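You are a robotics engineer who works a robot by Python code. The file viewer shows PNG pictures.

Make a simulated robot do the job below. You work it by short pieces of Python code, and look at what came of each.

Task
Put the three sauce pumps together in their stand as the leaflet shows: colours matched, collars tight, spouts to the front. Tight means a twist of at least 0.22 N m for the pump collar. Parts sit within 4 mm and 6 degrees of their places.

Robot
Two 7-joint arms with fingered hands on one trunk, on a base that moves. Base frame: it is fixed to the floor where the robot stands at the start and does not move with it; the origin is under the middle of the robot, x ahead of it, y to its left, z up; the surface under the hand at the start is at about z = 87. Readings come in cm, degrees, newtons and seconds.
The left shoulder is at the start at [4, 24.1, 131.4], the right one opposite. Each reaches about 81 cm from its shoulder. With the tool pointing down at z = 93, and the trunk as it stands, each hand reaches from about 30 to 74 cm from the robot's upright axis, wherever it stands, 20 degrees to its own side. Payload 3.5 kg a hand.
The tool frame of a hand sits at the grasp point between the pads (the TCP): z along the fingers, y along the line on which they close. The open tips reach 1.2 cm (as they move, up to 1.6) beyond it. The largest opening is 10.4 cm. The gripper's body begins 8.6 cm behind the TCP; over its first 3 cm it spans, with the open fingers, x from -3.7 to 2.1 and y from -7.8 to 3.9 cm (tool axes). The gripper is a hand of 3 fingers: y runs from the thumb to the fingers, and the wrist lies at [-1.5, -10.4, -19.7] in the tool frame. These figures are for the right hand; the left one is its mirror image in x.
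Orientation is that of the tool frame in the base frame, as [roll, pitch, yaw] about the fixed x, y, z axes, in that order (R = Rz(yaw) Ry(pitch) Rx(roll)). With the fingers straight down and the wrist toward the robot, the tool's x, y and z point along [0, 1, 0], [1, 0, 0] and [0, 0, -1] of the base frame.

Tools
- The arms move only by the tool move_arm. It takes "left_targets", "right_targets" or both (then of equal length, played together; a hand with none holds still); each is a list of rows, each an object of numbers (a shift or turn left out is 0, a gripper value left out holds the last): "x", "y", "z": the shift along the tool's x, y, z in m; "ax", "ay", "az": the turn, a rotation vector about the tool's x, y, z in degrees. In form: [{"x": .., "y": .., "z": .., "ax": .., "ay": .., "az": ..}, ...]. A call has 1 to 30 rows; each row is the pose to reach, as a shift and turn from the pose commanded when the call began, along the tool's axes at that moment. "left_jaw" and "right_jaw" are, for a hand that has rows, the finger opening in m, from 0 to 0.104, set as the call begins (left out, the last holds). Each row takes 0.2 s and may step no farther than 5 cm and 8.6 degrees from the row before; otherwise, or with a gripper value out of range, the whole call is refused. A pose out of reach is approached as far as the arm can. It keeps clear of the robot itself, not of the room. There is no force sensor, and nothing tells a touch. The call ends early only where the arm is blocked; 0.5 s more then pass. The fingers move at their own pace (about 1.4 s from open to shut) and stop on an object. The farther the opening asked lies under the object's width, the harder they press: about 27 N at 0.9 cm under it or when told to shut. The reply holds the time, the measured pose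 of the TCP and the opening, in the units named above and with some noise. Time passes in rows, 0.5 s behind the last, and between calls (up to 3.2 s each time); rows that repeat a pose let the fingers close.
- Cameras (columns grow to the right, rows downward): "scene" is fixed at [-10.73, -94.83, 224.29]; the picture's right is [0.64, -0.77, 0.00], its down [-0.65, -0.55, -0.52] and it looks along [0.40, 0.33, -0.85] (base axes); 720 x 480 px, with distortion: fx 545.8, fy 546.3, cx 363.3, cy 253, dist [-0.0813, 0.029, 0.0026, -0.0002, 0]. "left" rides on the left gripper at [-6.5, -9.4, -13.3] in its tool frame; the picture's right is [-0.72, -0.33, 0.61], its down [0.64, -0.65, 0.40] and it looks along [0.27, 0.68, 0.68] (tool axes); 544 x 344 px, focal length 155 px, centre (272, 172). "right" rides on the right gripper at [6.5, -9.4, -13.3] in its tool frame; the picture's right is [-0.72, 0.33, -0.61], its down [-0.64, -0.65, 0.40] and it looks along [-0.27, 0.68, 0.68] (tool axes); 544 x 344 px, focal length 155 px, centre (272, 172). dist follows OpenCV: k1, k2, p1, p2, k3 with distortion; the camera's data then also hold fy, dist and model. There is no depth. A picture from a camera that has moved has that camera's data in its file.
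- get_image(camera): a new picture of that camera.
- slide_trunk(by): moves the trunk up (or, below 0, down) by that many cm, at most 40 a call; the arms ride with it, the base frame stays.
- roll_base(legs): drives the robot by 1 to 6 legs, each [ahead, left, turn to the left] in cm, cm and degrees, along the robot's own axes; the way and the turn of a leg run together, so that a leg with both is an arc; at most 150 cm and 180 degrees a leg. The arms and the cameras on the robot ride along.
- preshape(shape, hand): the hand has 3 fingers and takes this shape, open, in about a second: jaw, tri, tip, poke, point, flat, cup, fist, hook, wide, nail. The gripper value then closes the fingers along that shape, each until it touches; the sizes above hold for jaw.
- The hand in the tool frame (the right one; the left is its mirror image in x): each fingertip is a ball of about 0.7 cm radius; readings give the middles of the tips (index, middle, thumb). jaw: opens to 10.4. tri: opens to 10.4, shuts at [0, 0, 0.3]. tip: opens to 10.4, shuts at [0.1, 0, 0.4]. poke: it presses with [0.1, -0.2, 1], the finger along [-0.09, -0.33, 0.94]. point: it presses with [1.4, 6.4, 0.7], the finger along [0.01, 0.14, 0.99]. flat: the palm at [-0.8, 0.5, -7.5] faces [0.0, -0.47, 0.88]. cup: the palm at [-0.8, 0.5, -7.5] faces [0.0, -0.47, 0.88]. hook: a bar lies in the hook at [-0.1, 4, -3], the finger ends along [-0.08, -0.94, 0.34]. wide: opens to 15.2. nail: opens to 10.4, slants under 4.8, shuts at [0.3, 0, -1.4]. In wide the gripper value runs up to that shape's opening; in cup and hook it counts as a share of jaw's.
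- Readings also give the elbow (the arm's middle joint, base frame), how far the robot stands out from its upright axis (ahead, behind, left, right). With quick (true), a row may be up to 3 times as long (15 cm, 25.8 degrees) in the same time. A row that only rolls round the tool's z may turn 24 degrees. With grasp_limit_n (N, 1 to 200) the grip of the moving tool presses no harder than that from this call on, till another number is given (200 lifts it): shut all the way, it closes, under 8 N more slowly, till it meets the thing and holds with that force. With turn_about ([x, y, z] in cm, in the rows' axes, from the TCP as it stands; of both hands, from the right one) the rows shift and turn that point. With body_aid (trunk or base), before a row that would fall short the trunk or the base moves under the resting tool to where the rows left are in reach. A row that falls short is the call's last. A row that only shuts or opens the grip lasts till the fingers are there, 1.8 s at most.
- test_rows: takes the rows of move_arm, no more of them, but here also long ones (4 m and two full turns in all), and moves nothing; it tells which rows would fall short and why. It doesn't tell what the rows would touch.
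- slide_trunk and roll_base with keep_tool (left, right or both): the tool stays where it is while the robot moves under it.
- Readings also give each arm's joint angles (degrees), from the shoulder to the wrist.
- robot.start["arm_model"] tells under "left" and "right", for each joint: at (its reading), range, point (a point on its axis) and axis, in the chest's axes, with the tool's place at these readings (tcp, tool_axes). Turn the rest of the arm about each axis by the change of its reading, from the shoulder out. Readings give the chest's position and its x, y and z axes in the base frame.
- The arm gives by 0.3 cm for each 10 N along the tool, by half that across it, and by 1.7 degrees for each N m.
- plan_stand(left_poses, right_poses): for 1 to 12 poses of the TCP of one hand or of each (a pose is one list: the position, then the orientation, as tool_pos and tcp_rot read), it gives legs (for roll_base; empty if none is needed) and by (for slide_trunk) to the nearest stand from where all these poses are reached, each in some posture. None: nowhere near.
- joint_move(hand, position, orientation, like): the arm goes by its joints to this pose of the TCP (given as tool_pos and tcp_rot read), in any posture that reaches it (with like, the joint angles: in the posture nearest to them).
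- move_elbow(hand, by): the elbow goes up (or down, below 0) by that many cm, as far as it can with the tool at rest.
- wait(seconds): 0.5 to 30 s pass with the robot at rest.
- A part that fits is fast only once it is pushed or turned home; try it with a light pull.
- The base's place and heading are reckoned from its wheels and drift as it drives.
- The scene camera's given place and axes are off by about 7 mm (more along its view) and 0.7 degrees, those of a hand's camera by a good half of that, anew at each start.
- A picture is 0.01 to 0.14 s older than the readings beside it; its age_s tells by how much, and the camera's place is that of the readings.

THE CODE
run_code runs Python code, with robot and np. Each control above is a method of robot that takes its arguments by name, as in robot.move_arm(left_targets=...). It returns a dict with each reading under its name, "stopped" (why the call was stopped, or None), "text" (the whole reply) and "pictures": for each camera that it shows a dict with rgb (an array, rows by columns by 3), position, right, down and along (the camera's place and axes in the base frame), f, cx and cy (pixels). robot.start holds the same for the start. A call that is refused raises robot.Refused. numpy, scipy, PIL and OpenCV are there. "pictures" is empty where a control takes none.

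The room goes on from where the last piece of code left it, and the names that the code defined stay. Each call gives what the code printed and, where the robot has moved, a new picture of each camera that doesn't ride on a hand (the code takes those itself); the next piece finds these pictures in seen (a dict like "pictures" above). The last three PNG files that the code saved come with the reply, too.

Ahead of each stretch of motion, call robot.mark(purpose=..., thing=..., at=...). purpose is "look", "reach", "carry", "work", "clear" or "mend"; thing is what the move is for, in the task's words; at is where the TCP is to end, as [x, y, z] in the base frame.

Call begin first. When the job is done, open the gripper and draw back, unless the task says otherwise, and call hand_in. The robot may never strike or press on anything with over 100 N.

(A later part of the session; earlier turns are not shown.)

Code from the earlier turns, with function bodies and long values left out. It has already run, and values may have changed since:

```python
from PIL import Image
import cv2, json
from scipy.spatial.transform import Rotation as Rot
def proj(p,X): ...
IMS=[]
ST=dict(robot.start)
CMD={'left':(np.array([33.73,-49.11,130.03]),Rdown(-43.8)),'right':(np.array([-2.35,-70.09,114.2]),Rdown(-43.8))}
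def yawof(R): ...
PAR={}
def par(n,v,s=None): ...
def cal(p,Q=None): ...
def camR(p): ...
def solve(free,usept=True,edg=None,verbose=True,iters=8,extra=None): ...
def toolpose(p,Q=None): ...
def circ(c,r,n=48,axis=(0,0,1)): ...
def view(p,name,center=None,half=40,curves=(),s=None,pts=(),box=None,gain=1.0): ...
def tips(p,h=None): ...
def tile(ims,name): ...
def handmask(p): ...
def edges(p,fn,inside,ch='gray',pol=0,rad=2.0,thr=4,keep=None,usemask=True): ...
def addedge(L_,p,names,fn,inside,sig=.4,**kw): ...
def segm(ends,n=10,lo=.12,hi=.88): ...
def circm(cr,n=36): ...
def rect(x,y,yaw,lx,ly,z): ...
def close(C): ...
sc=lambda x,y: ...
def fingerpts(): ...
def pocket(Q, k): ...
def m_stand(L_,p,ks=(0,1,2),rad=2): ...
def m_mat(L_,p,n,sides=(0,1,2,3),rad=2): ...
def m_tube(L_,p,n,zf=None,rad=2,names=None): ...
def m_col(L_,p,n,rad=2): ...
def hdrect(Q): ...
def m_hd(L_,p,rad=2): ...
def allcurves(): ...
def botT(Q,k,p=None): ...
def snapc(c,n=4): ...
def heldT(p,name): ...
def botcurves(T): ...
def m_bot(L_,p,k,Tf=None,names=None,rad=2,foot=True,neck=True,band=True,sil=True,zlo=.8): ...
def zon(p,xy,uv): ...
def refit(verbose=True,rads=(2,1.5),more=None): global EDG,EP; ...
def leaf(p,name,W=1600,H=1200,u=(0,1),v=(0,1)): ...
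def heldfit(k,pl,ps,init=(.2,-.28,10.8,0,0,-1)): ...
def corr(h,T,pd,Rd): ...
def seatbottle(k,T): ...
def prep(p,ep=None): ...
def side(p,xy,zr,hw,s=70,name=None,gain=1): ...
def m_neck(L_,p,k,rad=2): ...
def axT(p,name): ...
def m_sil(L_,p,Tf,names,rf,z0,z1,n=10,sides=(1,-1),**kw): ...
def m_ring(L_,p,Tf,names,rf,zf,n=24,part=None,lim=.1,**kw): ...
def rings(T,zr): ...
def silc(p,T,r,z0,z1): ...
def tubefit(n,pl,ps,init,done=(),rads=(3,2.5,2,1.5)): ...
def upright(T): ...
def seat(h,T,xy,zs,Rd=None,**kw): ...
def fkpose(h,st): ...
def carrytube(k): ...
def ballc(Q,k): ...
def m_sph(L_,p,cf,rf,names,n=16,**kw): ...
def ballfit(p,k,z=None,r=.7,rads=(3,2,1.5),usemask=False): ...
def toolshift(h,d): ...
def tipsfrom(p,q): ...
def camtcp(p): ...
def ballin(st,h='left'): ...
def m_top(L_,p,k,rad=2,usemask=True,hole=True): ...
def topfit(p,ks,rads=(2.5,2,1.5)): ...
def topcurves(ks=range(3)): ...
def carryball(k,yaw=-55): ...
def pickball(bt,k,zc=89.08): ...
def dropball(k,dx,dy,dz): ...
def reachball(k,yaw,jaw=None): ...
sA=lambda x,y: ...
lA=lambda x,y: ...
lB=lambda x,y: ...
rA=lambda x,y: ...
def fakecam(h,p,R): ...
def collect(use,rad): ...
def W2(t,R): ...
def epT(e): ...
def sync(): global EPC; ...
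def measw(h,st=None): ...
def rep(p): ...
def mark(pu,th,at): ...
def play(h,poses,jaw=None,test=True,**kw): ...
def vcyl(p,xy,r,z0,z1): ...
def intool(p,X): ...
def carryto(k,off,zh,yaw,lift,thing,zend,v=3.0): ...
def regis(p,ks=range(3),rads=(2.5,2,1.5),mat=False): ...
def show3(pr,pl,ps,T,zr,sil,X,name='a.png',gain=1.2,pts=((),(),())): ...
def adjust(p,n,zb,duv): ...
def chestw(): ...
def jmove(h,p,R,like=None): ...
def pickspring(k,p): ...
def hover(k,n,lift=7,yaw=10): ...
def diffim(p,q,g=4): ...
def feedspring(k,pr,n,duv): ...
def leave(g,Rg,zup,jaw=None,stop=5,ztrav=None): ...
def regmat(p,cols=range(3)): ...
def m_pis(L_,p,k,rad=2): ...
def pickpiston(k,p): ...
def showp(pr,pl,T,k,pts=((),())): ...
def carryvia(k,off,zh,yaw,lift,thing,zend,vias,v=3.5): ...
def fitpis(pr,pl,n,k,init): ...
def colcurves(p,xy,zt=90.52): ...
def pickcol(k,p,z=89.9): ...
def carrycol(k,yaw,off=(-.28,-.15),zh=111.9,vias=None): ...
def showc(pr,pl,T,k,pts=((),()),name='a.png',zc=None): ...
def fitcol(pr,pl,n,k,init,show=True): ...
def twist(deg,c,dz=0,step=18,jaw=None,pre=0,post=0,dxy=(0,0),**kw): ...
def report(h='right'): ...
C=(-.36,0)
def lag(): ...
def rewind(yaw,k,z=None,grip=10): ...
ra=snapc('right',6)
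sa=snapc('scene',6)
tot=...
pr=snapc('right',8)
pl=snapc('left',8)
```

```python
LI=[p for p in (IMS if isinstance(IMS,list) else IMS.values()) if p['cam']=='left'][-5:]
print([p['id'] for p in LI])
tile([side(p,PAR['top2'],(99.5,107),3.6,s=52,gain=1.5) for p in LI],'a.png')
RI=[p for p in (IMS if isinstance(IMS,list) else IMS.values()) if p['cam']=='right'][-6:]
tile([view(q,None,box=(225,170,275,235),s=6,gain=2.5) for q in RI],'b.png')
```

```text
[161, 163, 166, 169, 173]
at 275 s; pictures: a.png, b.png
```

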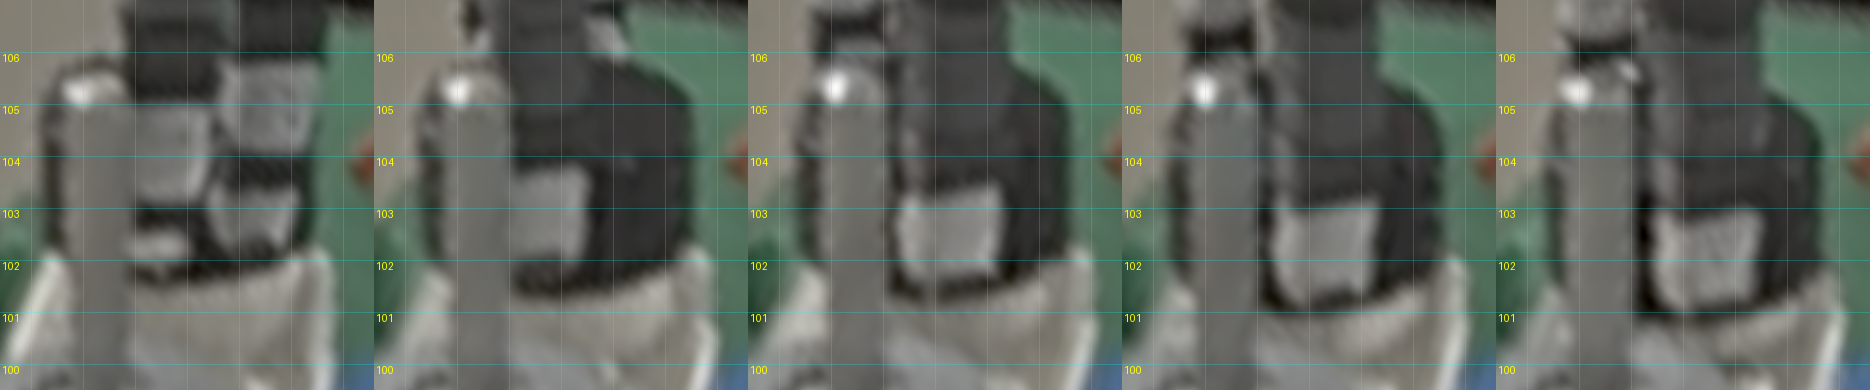

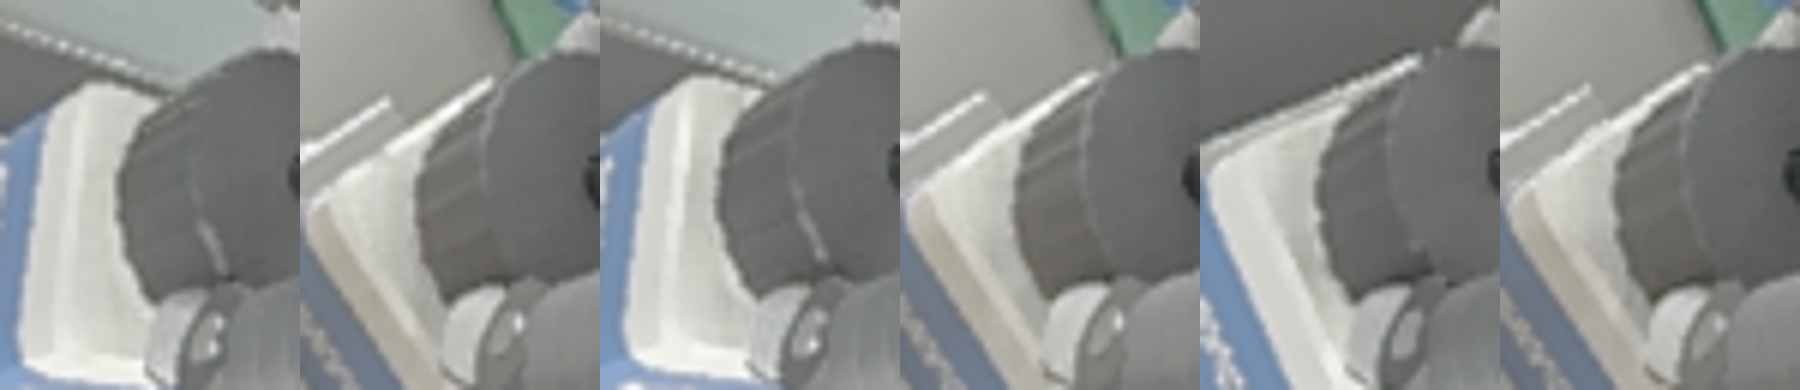

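```python
rewind(110,2,z=103.75); l0=lag(); ra=snapc('right',6)
for i in range(5):
    twist(38,C,dz=.03,step=23); tot+=38; print(tot,'lag %.2f'%lag())
    if lag()>.36: break
pr=snapc('right',8); pl=snapc('left',8); regis(pr,ks=[]); regis(pl,ks=[0,1])
T=fitcol(pr,pl,'hc0',2,np.r_[PAR['hc0'][:2],-.55,0,0])
tile([side(p,PAR['top2'],(99.5,107),3.6,s=60,gain=1.5) for p in LI[-2:]+[pl]],'b.png')
```

```text
t 278.3 cmd [ 47.04 -50.79 103.74] yaw 110.0 err [-0.08  0.08  0.03] [ 0.07 -0.2  -0.02] fk [-0.01  0.13  0.05] [ 0.01 -0.11  0.03] w 6.58 q [  83   53  -90   70  125  -85 -101] [[0.6, 4.0, 0.47], [-1.15, 3.89, 0.41], [0.03, -4.16, 0.33]]
t 279.8 right rows 2 cmd [ 47.04 -50.79 103.74] yaw 110.0 err [-0.04  0.04  0.01] [-0.09 -0.05 -0.02] fk [0.02 0.05 0.05] [-0.02 -0.09 -0.03] w 4.61 q [  83   53  -90   70  125  -85 -101] chz 132.05
  NOTE ["right joints allow a turn about the tool's z of: [240.0, -90.0]"]
[[0.61, 2.97, 0.39], [-1.09, 3.01, 0.47], [0.07, -3.16, 0.26]] lag0 -0.03
t 281.0 cmd [ 47.04 -50.56 103.72] yaw 72.0 err [ 0.07  0.   -0.04] [ 0.19 -0.16  0.17] fk [-0.12  0.06  0.01] [ 0.25 -0.03  0.04] w 4.52 q [ 84  67 -93  90 122 -57 -65] [[0.61, 2.97, 0.39], [-1.15, 2.97, 0.44], [0.07, -3.16, 0.26]]
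863 lag 0.11
t 282.1 cmd [ 47.18 -50.37 103.69] yaw 34.0 err [-0.03  0.17  0.05] [-0.06 -0.09 -0.04] fk [-0.11  0.09  0.06] [-0.1  -0.18  0.05] w 4.48 q [ 87  75 -99 109  86 -39  -2] [[0.61, 2.97, 0.39], [-1.15, 2.97, 0.44], [-0.12, -3.19, 0.3]]
901 lag 0.01
t 283.2 cmd [ 47.4  -50.31 103.67] yaw -4.0 err [ 0.01 -0.05  0.03] [-0.11 -0.55  0.36] fk [0.06 0.07 0.11] [-0.09 -0.58  0.18] w 4.47 q [ 81  72 -94 120  45 -57  65] [[0.61, 2.97, 0.39], [-1.19, 2.99, 0.36], [-0.12, -3.19, 0.3]]
939 lag 0.27
t 284.3 cmd [ 47.62 -50.4  103.63] yaw -42.0 err [-0.08 -0.14  0.09] [ 0.03 -0.61 -0.03] fk [ 0.08 -0.11 -0.07] [ 0.04 -0.43  0.12] w 4.47 q [ 81  60 -92 119  42 -88 104] [[0.64, 2.79, 0.42], [-1.19, 2.99, 0.36], [-0.12, -3.19, 0.3]]
977 lag 0.05
t 285.4 cmd [ 47.73 -50.6  103.6 ] yaw -80.0 err [-0.19 -0.08  0.05] [-0.37 -0.2  -0.02] fk [-0.02 -0.11 -0.02] [-0.38 -0.11  0.03] w 4.48 q [  80   48  -89  106   54 -110  134] [[0.61, 2.85, 0.4], [-1.19, 2.99, 0.36], [-0.12, -3.19, 0.3]]
1015 lag 0.00
n 43 med|r| 0.54
  hc0 [-0.4   0.09 -0.64 -1.5  -1.83] +- [0.04 0.08 0.08 1.79 1.37]
hole [ 47.27 -50.86 104.25] axis [0.02 0.01 1.  ] [ 47.36 -50.67]
at 285 s; pictures: scene, a.png, b.png
```

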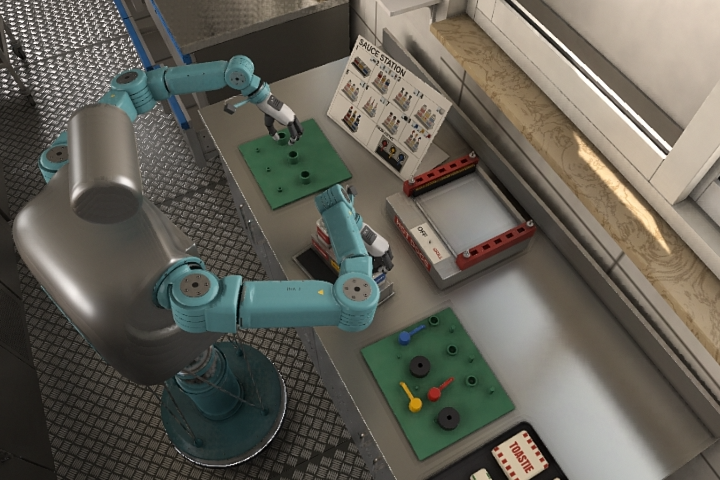

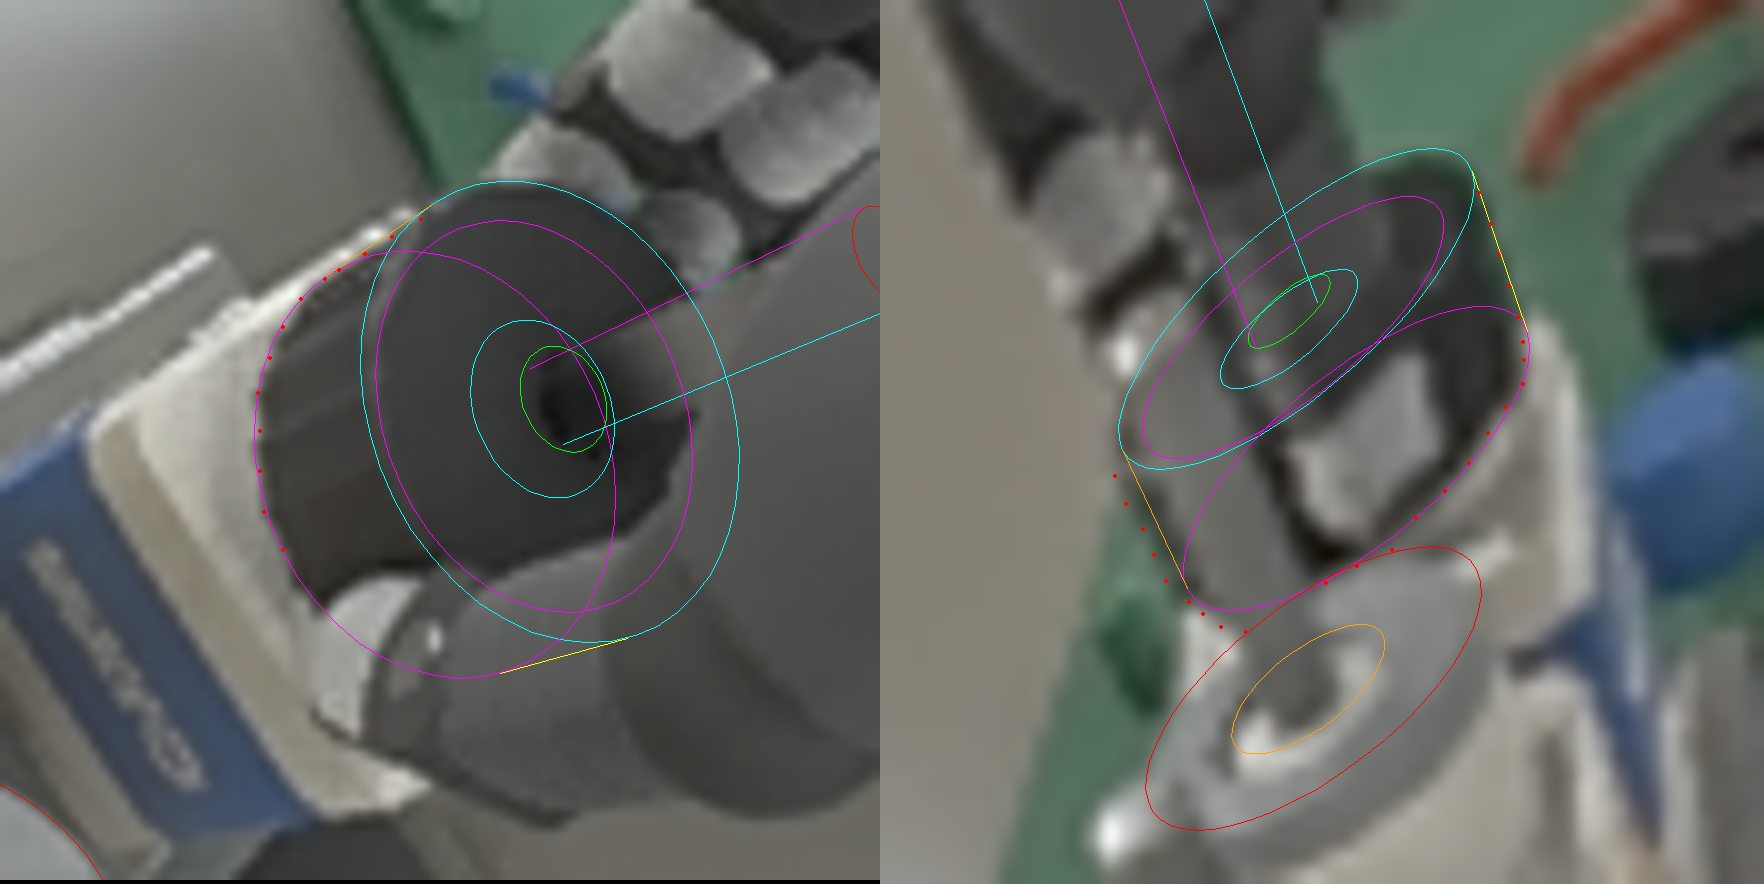

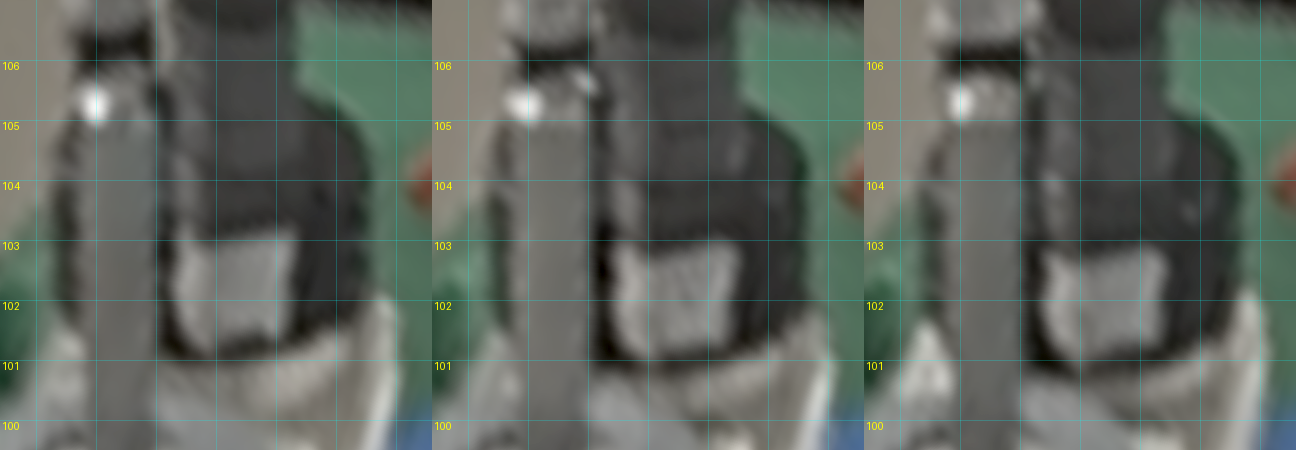

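```python
def unwrap(p,n='hc0',r=2.58,gain=4):
    t,R=toolpose(p); d=PAR[n]; c=cal(p)
    A,Z=np.meshgrid(np.radians(np.linspace(-130,40,680)),np.linspace(-.3,2.7,120))
    X=np.stack([d[0]+r*np.cos(A),d[1]+r*np.sin(A),d[2]+Z],-1).reshape(-1,3)@R.T+t
    uv=proj(c,X).astype(np.float32); g=p['f32'].mean(2).astype(np.float32)
    im=cv2.remap(g,uv[:,0].reshape(A.shape),uv[:,1].reshape(A.shape),cv2.INTER_CUBIC)
    b=cv2.GaussianBlur(im,(0,0),25); m=np.median(im[40:90,340:560]); return np.clip(128+(im-m)/m*128*gain,0,255).astype(np.uint8)
RI=[p for p in (IMS if isinstance(IMS,list) else IMS.values()) if p['cam']=='right'][-8:]
Image.fromarray(np.vstack([np.vstack([unwrap(p),np.zeros((6 if i%2==0 else 20,680),np.uint8)]) for i,p in enumerate(RI)])).resize((1360,1064)).save('a.png')
```

```text
at 285 s; pictures: a.png
```

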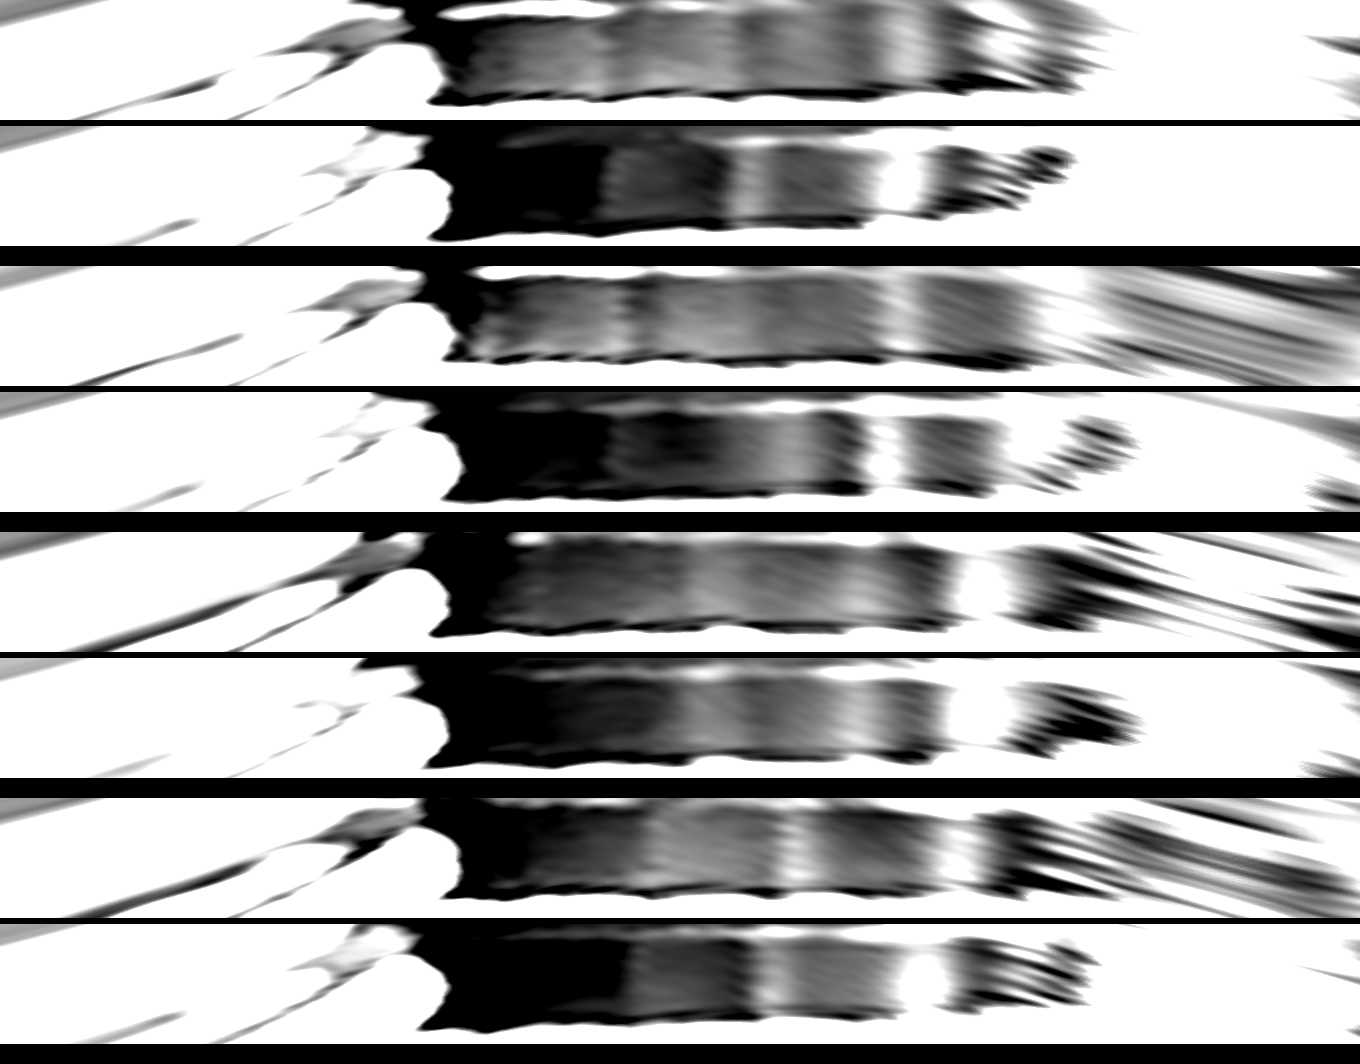

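```python
rewind(100,2,z=103.65); l0=lag(); ra=snapc('right',6); seq=[ra]
for i in range(6):
    twist(30,C,dz=.015,step=23); tot+=30; print(tot,'lag %.2f'%lag()); seq.append(snapc('right',6))
    if lag()>.36: break
pr=seq[-1]; pl=snapc('left',8); regis(pr,ks=[]); regis(pl,ks=[0,1])
T=fitcol(pr,pl,'hc0',2,np.r_[PAR['hc0'][:2],-.55,0,0])
def knurls(seq,name='b.png'): Image.fromarray(np.vstack([np.vstack([unwrap(p),np.zeros((6,680),np.uint8)]) for p in seq])).resize((1360,126*len(seq))).save(name)
knurls(seq)
```

```text
t 288.9 cmd [ 47.02 -50.73 103.64] yaw 100.0 err [-0.1  -0.   -0.02] [ 0.41 -0.06  0.08] fk [-0.09  0.03 -0.05] [ 0.38 -0.04 -0.05] w 6.69 q [ 83  58 -90  75 126 -78 -92] [[0.61, 4.0, 0.4], [-1.09, 4.04, 0.36], [-0.01, -4.1, 0.34]]
t 290.4 right rows 2 cmd [ 47.02 -50.73 103.64] yaw 100.0 err [-0.08 -0.   -0.04] [ 0.08  0.08 -0.12] fk [-0.06  0.04 -0.06] [-0.03  0.11 -0.1 ] w 4.63 q [ 83  57 -90  75 126 -78 -92] chz 131.53
  NOTE ["right joints allow a turn about the tool's z of: [230.0, -100.0]"]
[[0.61, 2.95, 0.42], [-1.12, 3.03, 0.35], [-0.03, -3.2, 0.34]] lag0 -0.11
t 291.4 cmd [ 47.04 -50.55 103.63] yaw 70.0 err [ 0.    0.2  -0.05] [0.05 0.04 0.07] fk [-0.04  0.05 -0.07] [-0.04 -0.03  0.12] w 4.51 q [ 82  68 -90  91 119 -57 -62] [[0.62, 2.73, 0.43], [-1.12, 2.9, 0.44], [-0.03, -3.2, 0.34]]
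1045 lag 0.10
t 292.4 cmd [ 47.15 -50.39 103.62] yaw 40.0 err [-0.01 -0.07 -0.01] [-0.19 -0.08  0.07] fk [0.06 0.07 0.03] [-0.13 -0.11 -0.08] w 4.49 q [ 85  74 -97 106  94 -40 -14] [[0.62, 2.73, 0.43], [-1.12, 2.9, 0.44], [-0.03, -3.2, 0.34]]
1075 lag -0.01
t 293.5 cmd [ 47.32 -50.31 103.61] yaw 10.0 err [-0.01  0.11 -0.  ] [ 0.23 -0.19  0.26] fk [ 0.04  0.14 -0.  ] [ 0.12 -0.16  0.23] w 4.5 q [ 84  75 -96 118  56 -47  44] [[0.62, 2.73, 0.43], [-1.09, 2.97, 0.44], [-0.23, -3.2, 0.31]]
1105 lag 0.24
t 294.5 cmd [ 47.5  -50.33 103.6 ] yaw -20.0 err [ 0.1  -0.16  0.01] [ 0.05 -0.28  0.37] fk [-0.06 -0.05 -0.1 ] [ 0.04 -0.33  0.24] w 4.36 q [ 81  68 -94 122  41 -70  83] [[0.71, 2.81, 0.33], [-1.13, 2.98, 0.35], [-0.41, -3.24, 0.24]]
1135 lag 0.30
t 295.8 cmd [ 47.66 -50.44 103.58] yaw -50.0 err [0.51 0.31 0.25] [ 0.21 -0.4   0.08] fk [0.44 0.28 0.17] [ 0.2  -0.41  0.13] w 3.83 q [ 80  57 -90 117  43 -94 110] [[0.47, 2.13, 0.26], [-1.08, 2.8, 0.37], [0.62, -2.55, 0.21]]
1165 lag 0.11
t 296.9 cmd [ 47.73 -50.6  103.56] yaw -80.0 err [ 0.72 -0.07  0.28] [-0.2  -0.58  0.48] fk [0.67 0.08 0.32] [-0.29 -0.62  0.44] w 3.39 q [  81   47  -89  105   53 -109  133] [[0.67, 1.89, 0.35], [-0.9, 2.99, 0.49], [0.19, -2.2, 0.22]]
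1195 lag 0.46
n 20 med|r| 0.93
  hc0 [-0.41  0.11 -0.55  0.61  0.87] +- [0.05 0.08 0.09 2.21 1.77]
hole [ 48.06 -50.86 104.34] axis [-0.03 -0.04  1.  ] [ 47.36 -50.67]
at 297 s; pictures: scene, a.png, b.png
```

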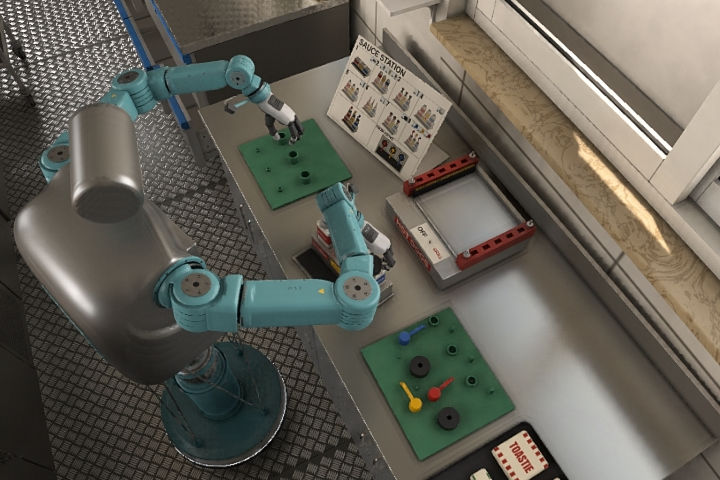

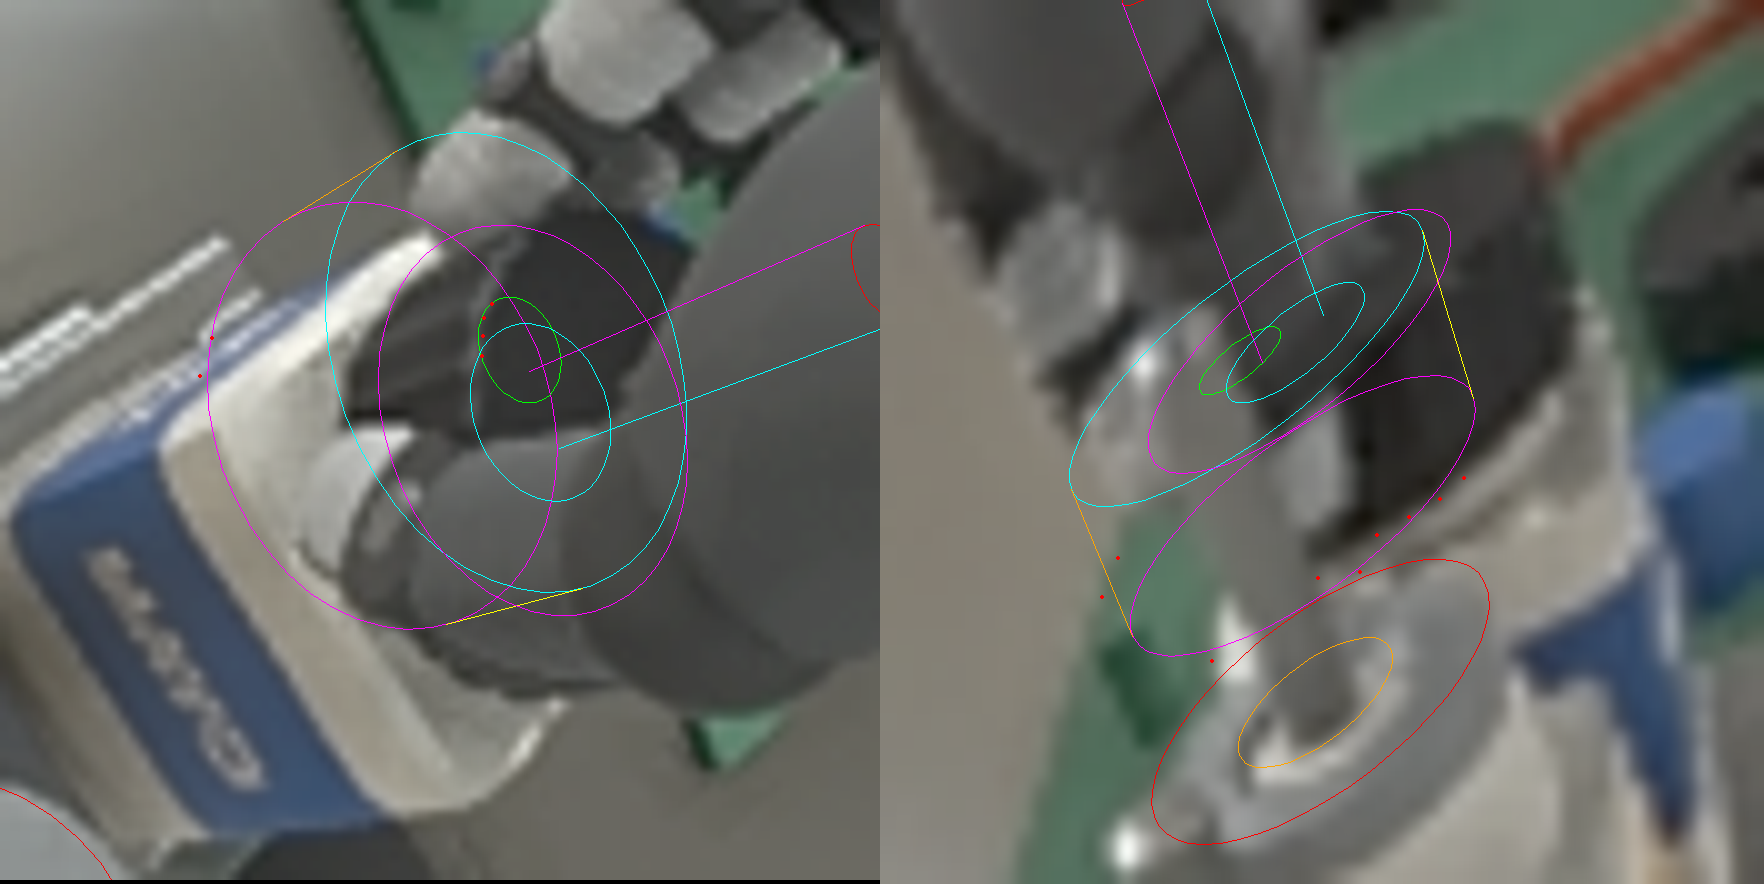

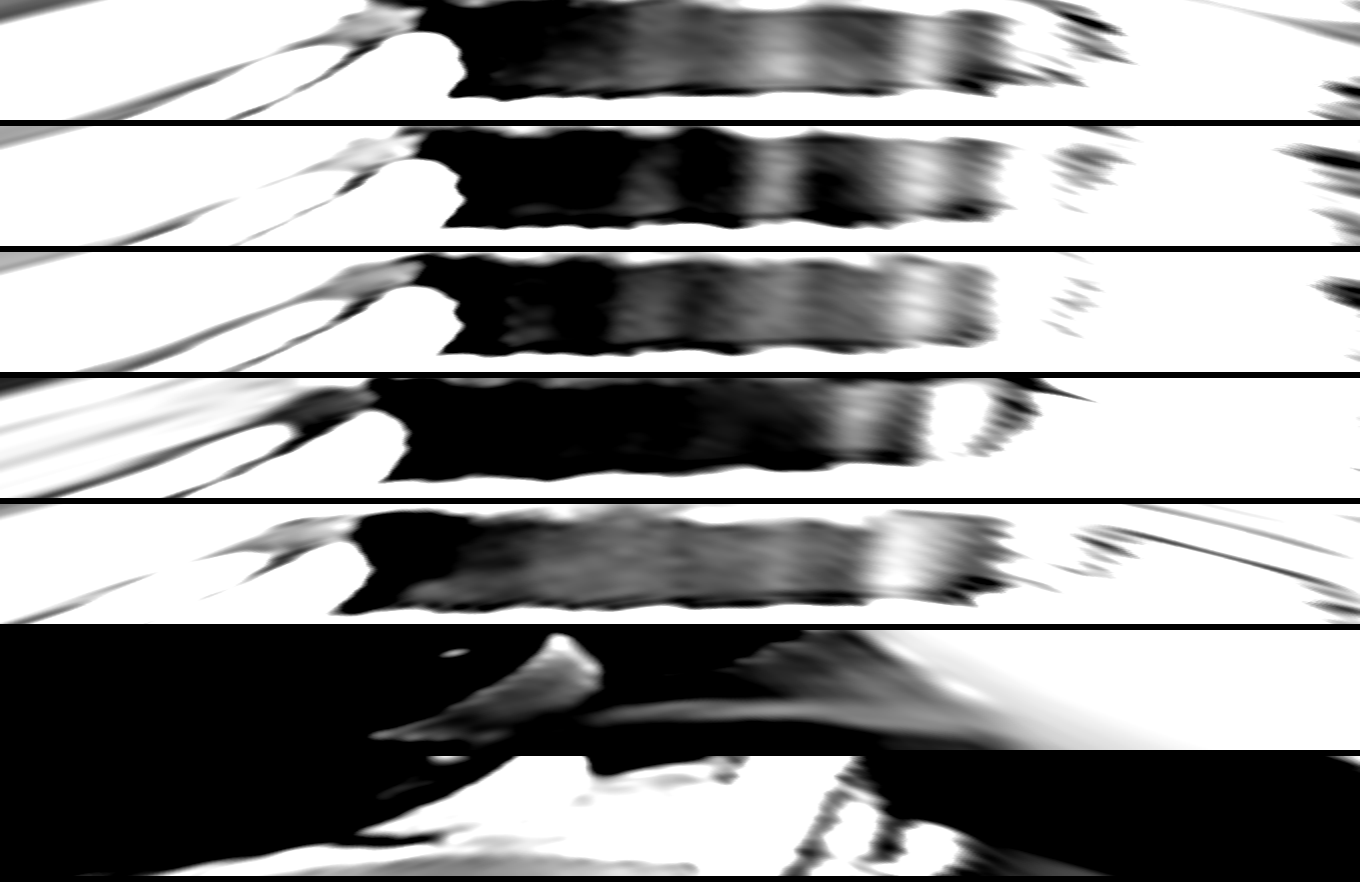

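```python
mark('mend','pump collar',CMD['right'][0])
play('right',[CMD['right']]*2,jaw=7.4); report()
pr=snapc('right',8); pl=snapc('left',8); ps=snapc('scene',8); regis(pr,ks=[]); 
PAR['im%d'%pl['id']]*=0; regis(pl,ks=[]); print(PAR['im%d'%pl['id']],[PAR['im%d'%p['id']] for p in LI])
T=(np.r_[PAR['top2'],104.25],np.eye(3)); showc(pr,pl,T,2)
tile([view(p,None,center=np.r_[PAR['top1'],98],half=70,s=6,curves=allcurves() if False else topcurves(),gain=1.3) for p in (LI[-1],pl)],'b.png')
```

```text
t 298.5 right rows 2 cmd [ 47.73 -50.6  103.56] yaw -80.0 err [-0.02 -0.09  0.09] [-0.01  0.07 -0.12] fk [-0.01  0.12  0.1 ] [ 0.08 -0.04  0.04] w 7.39 q [  80   48  -89  106   54 -110  133] chz 132.01
  NOTE ["right joints allow a turn about the tool's z of: [50.0, -280.0]"]
t 298.5 cmd [ 47.73 -50.6  103.56] yaw -80.0 err [-0.02 -0.09  0.09] [-0.01  0.07 -0.12] fk [-0.01  0.12  0.1 ] [ 0.08 -0.04  0.04] w 7.39 q [  80   48  -89  106   54 -110  133] [[0.61, 4.4, 0.47], [-1.11, 4.38, 0.37], [0.0, -4.52, 0.26]]
[ 0.   -0.02  0.   -0.03 -0.01  0.01] [array([ 0.01,  0.09, -0.16,  0.12, -0.1 , -0.01]), array([ 0.03,  0.12, -0.13,  0.09, -0.14,  0.  ]), array([-0.01,  0.09, -0.09,  0.07, -0.12, -0.01]), array([ 0.03,  0.1 , -0.14,  0.11, -0.15,  0.01]), array([ 0.03,  0.1 , -0.13,  0.1 , -0.13,  0.03])]
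at 299 s; pictures: scene, a.png, b.png
```

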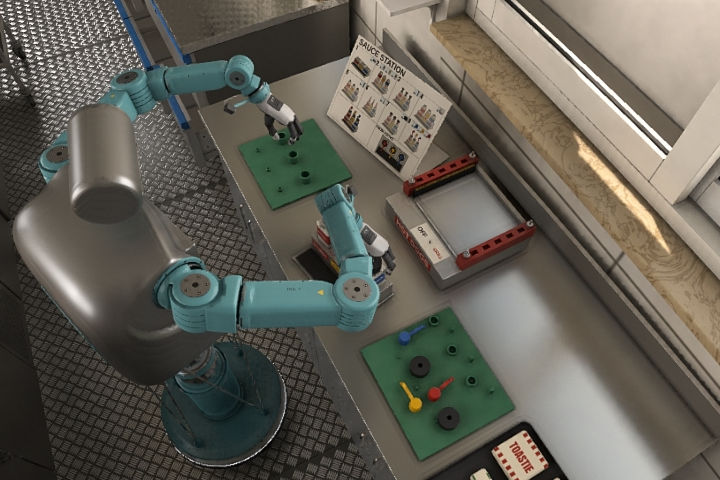

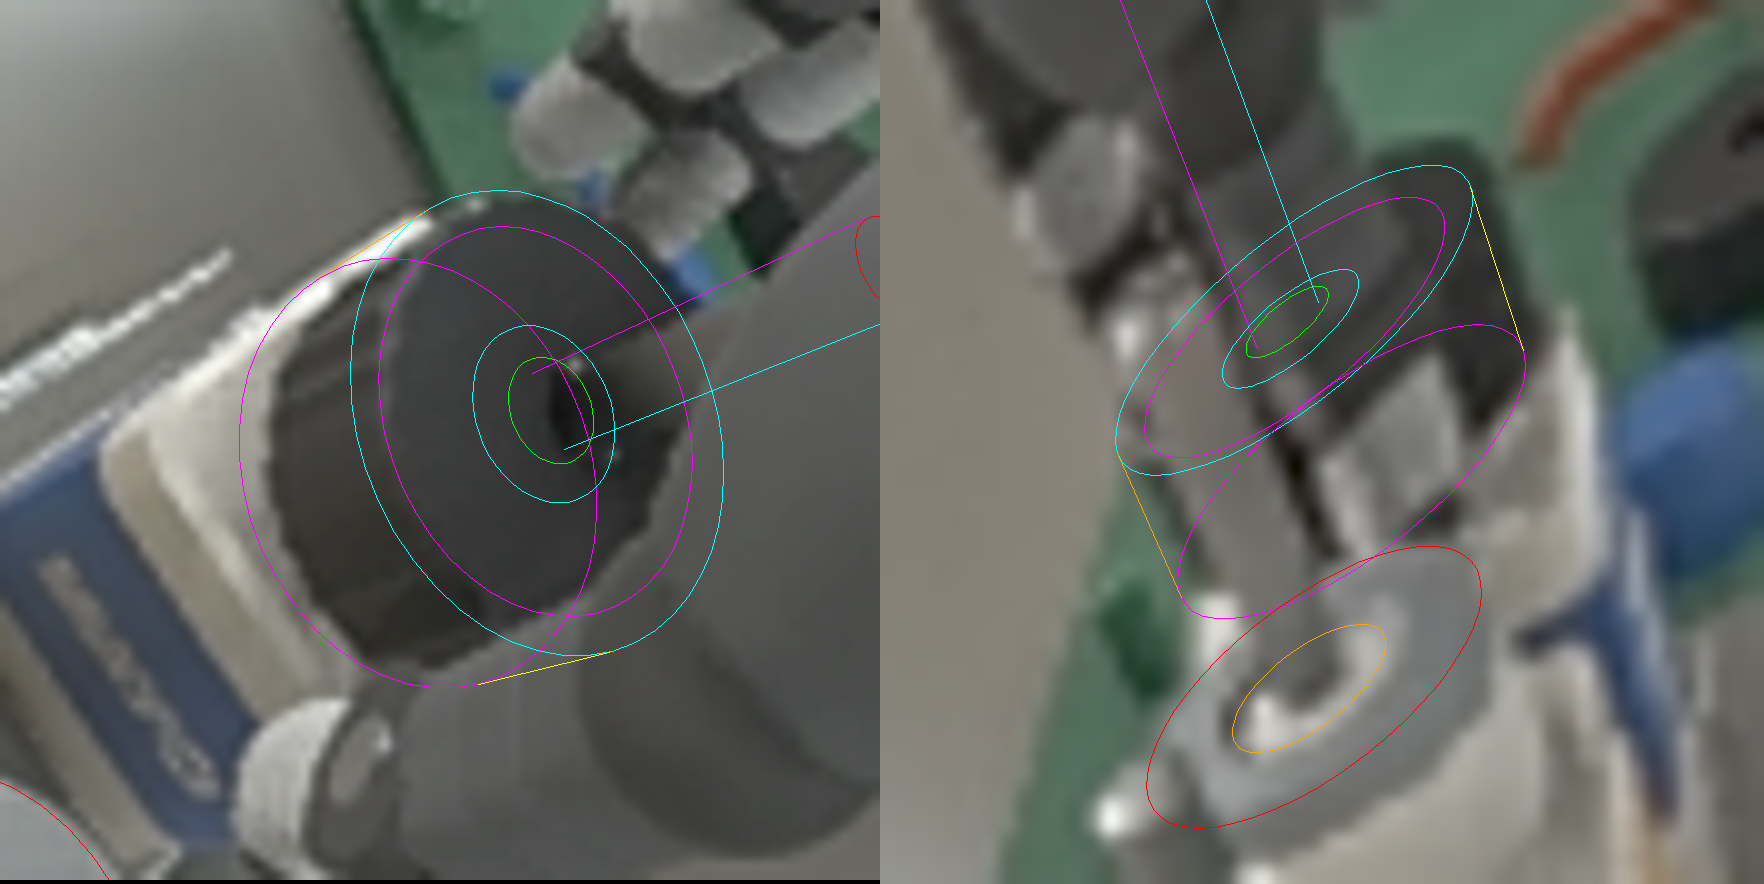

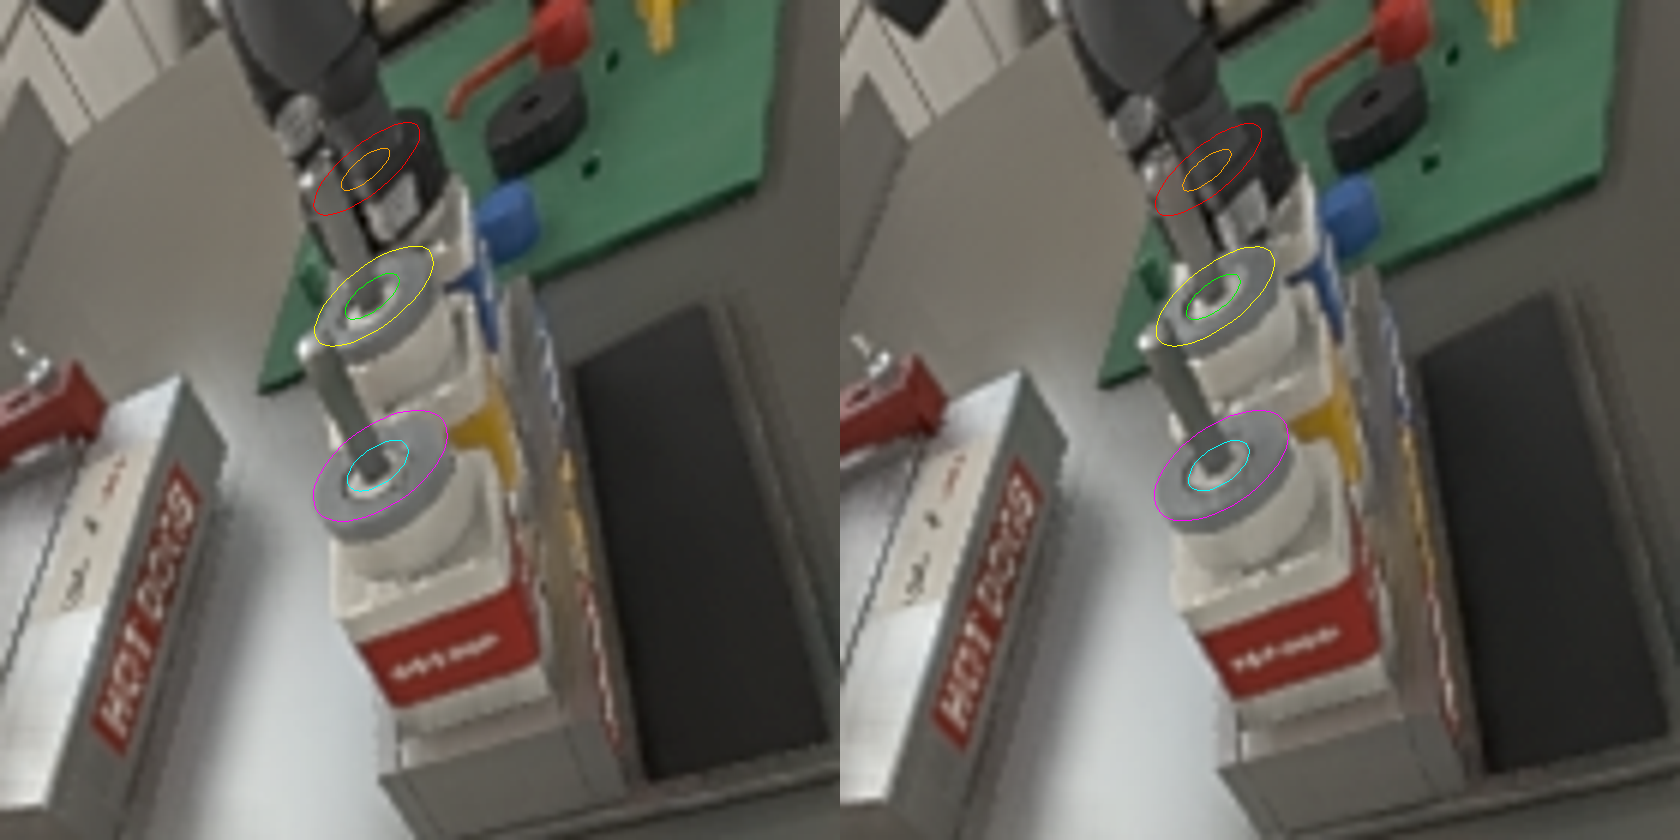

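```python
def fitcolw(pics,n,init,sig=(.4,.4,.2),hole=False):
    par(n,init,sig); Tf=lambda Q:(Q[n].copy(),np.eye(3)); P=[]
    for rad in (3,2,1.5):
        E=[]; P=[]
        for p in pics:
            a=m_ring(E,p,Tf,[n],lambda Q:2.58,lambda Q:-2.35,n=36,part='near',lim=.1,pol=-1,rad=rad,thr=7,sig=.5)
            a+=m_ring(E,p,Tf,[n],lambda Q:2.58,lambda Q:0,n=36,part='far',lim=.1,pol=-1,rad=rad,thr=7,sig=.5)
            a+=m_sil(E,p,Tf,[n],lambda Q:2.58,-2.1,-.3,4,pol=-1,rad=rad,thr=7,sig=.5); P.append(a)
        solve([n],usept=False,edg=E,verbose=rad==1.5)
    return Tf(PAR),P
T,P=fitcolw([pr,pl],'cw2',[47.1,-50.95,104.25]); showc(pr,pl,T,2,P); print(intool(pr,T[0]),PAR['im%d'%pr['id']])
tile([view(p,None,center=np.r_[PAR['top1']-[4,0],92],half=55,s=7,gain=1.3) for p in (sa,ps)]+[view(diffim(ps,sa),None,center=np.r_[PAR['top1']-[4,0],92],half=55,s=4)],'b.png')
```

```text
n 51 med|r| 0.55
  cw2 [ 47.12 -50.75 104.41] +- [0.02 0.05 0.05]
[-0.61  0.07 -0.82] [ 0.    0.04 -0.03  0.06  0.02  0.03]
at 299 s; pictures: a.png, b.png
```

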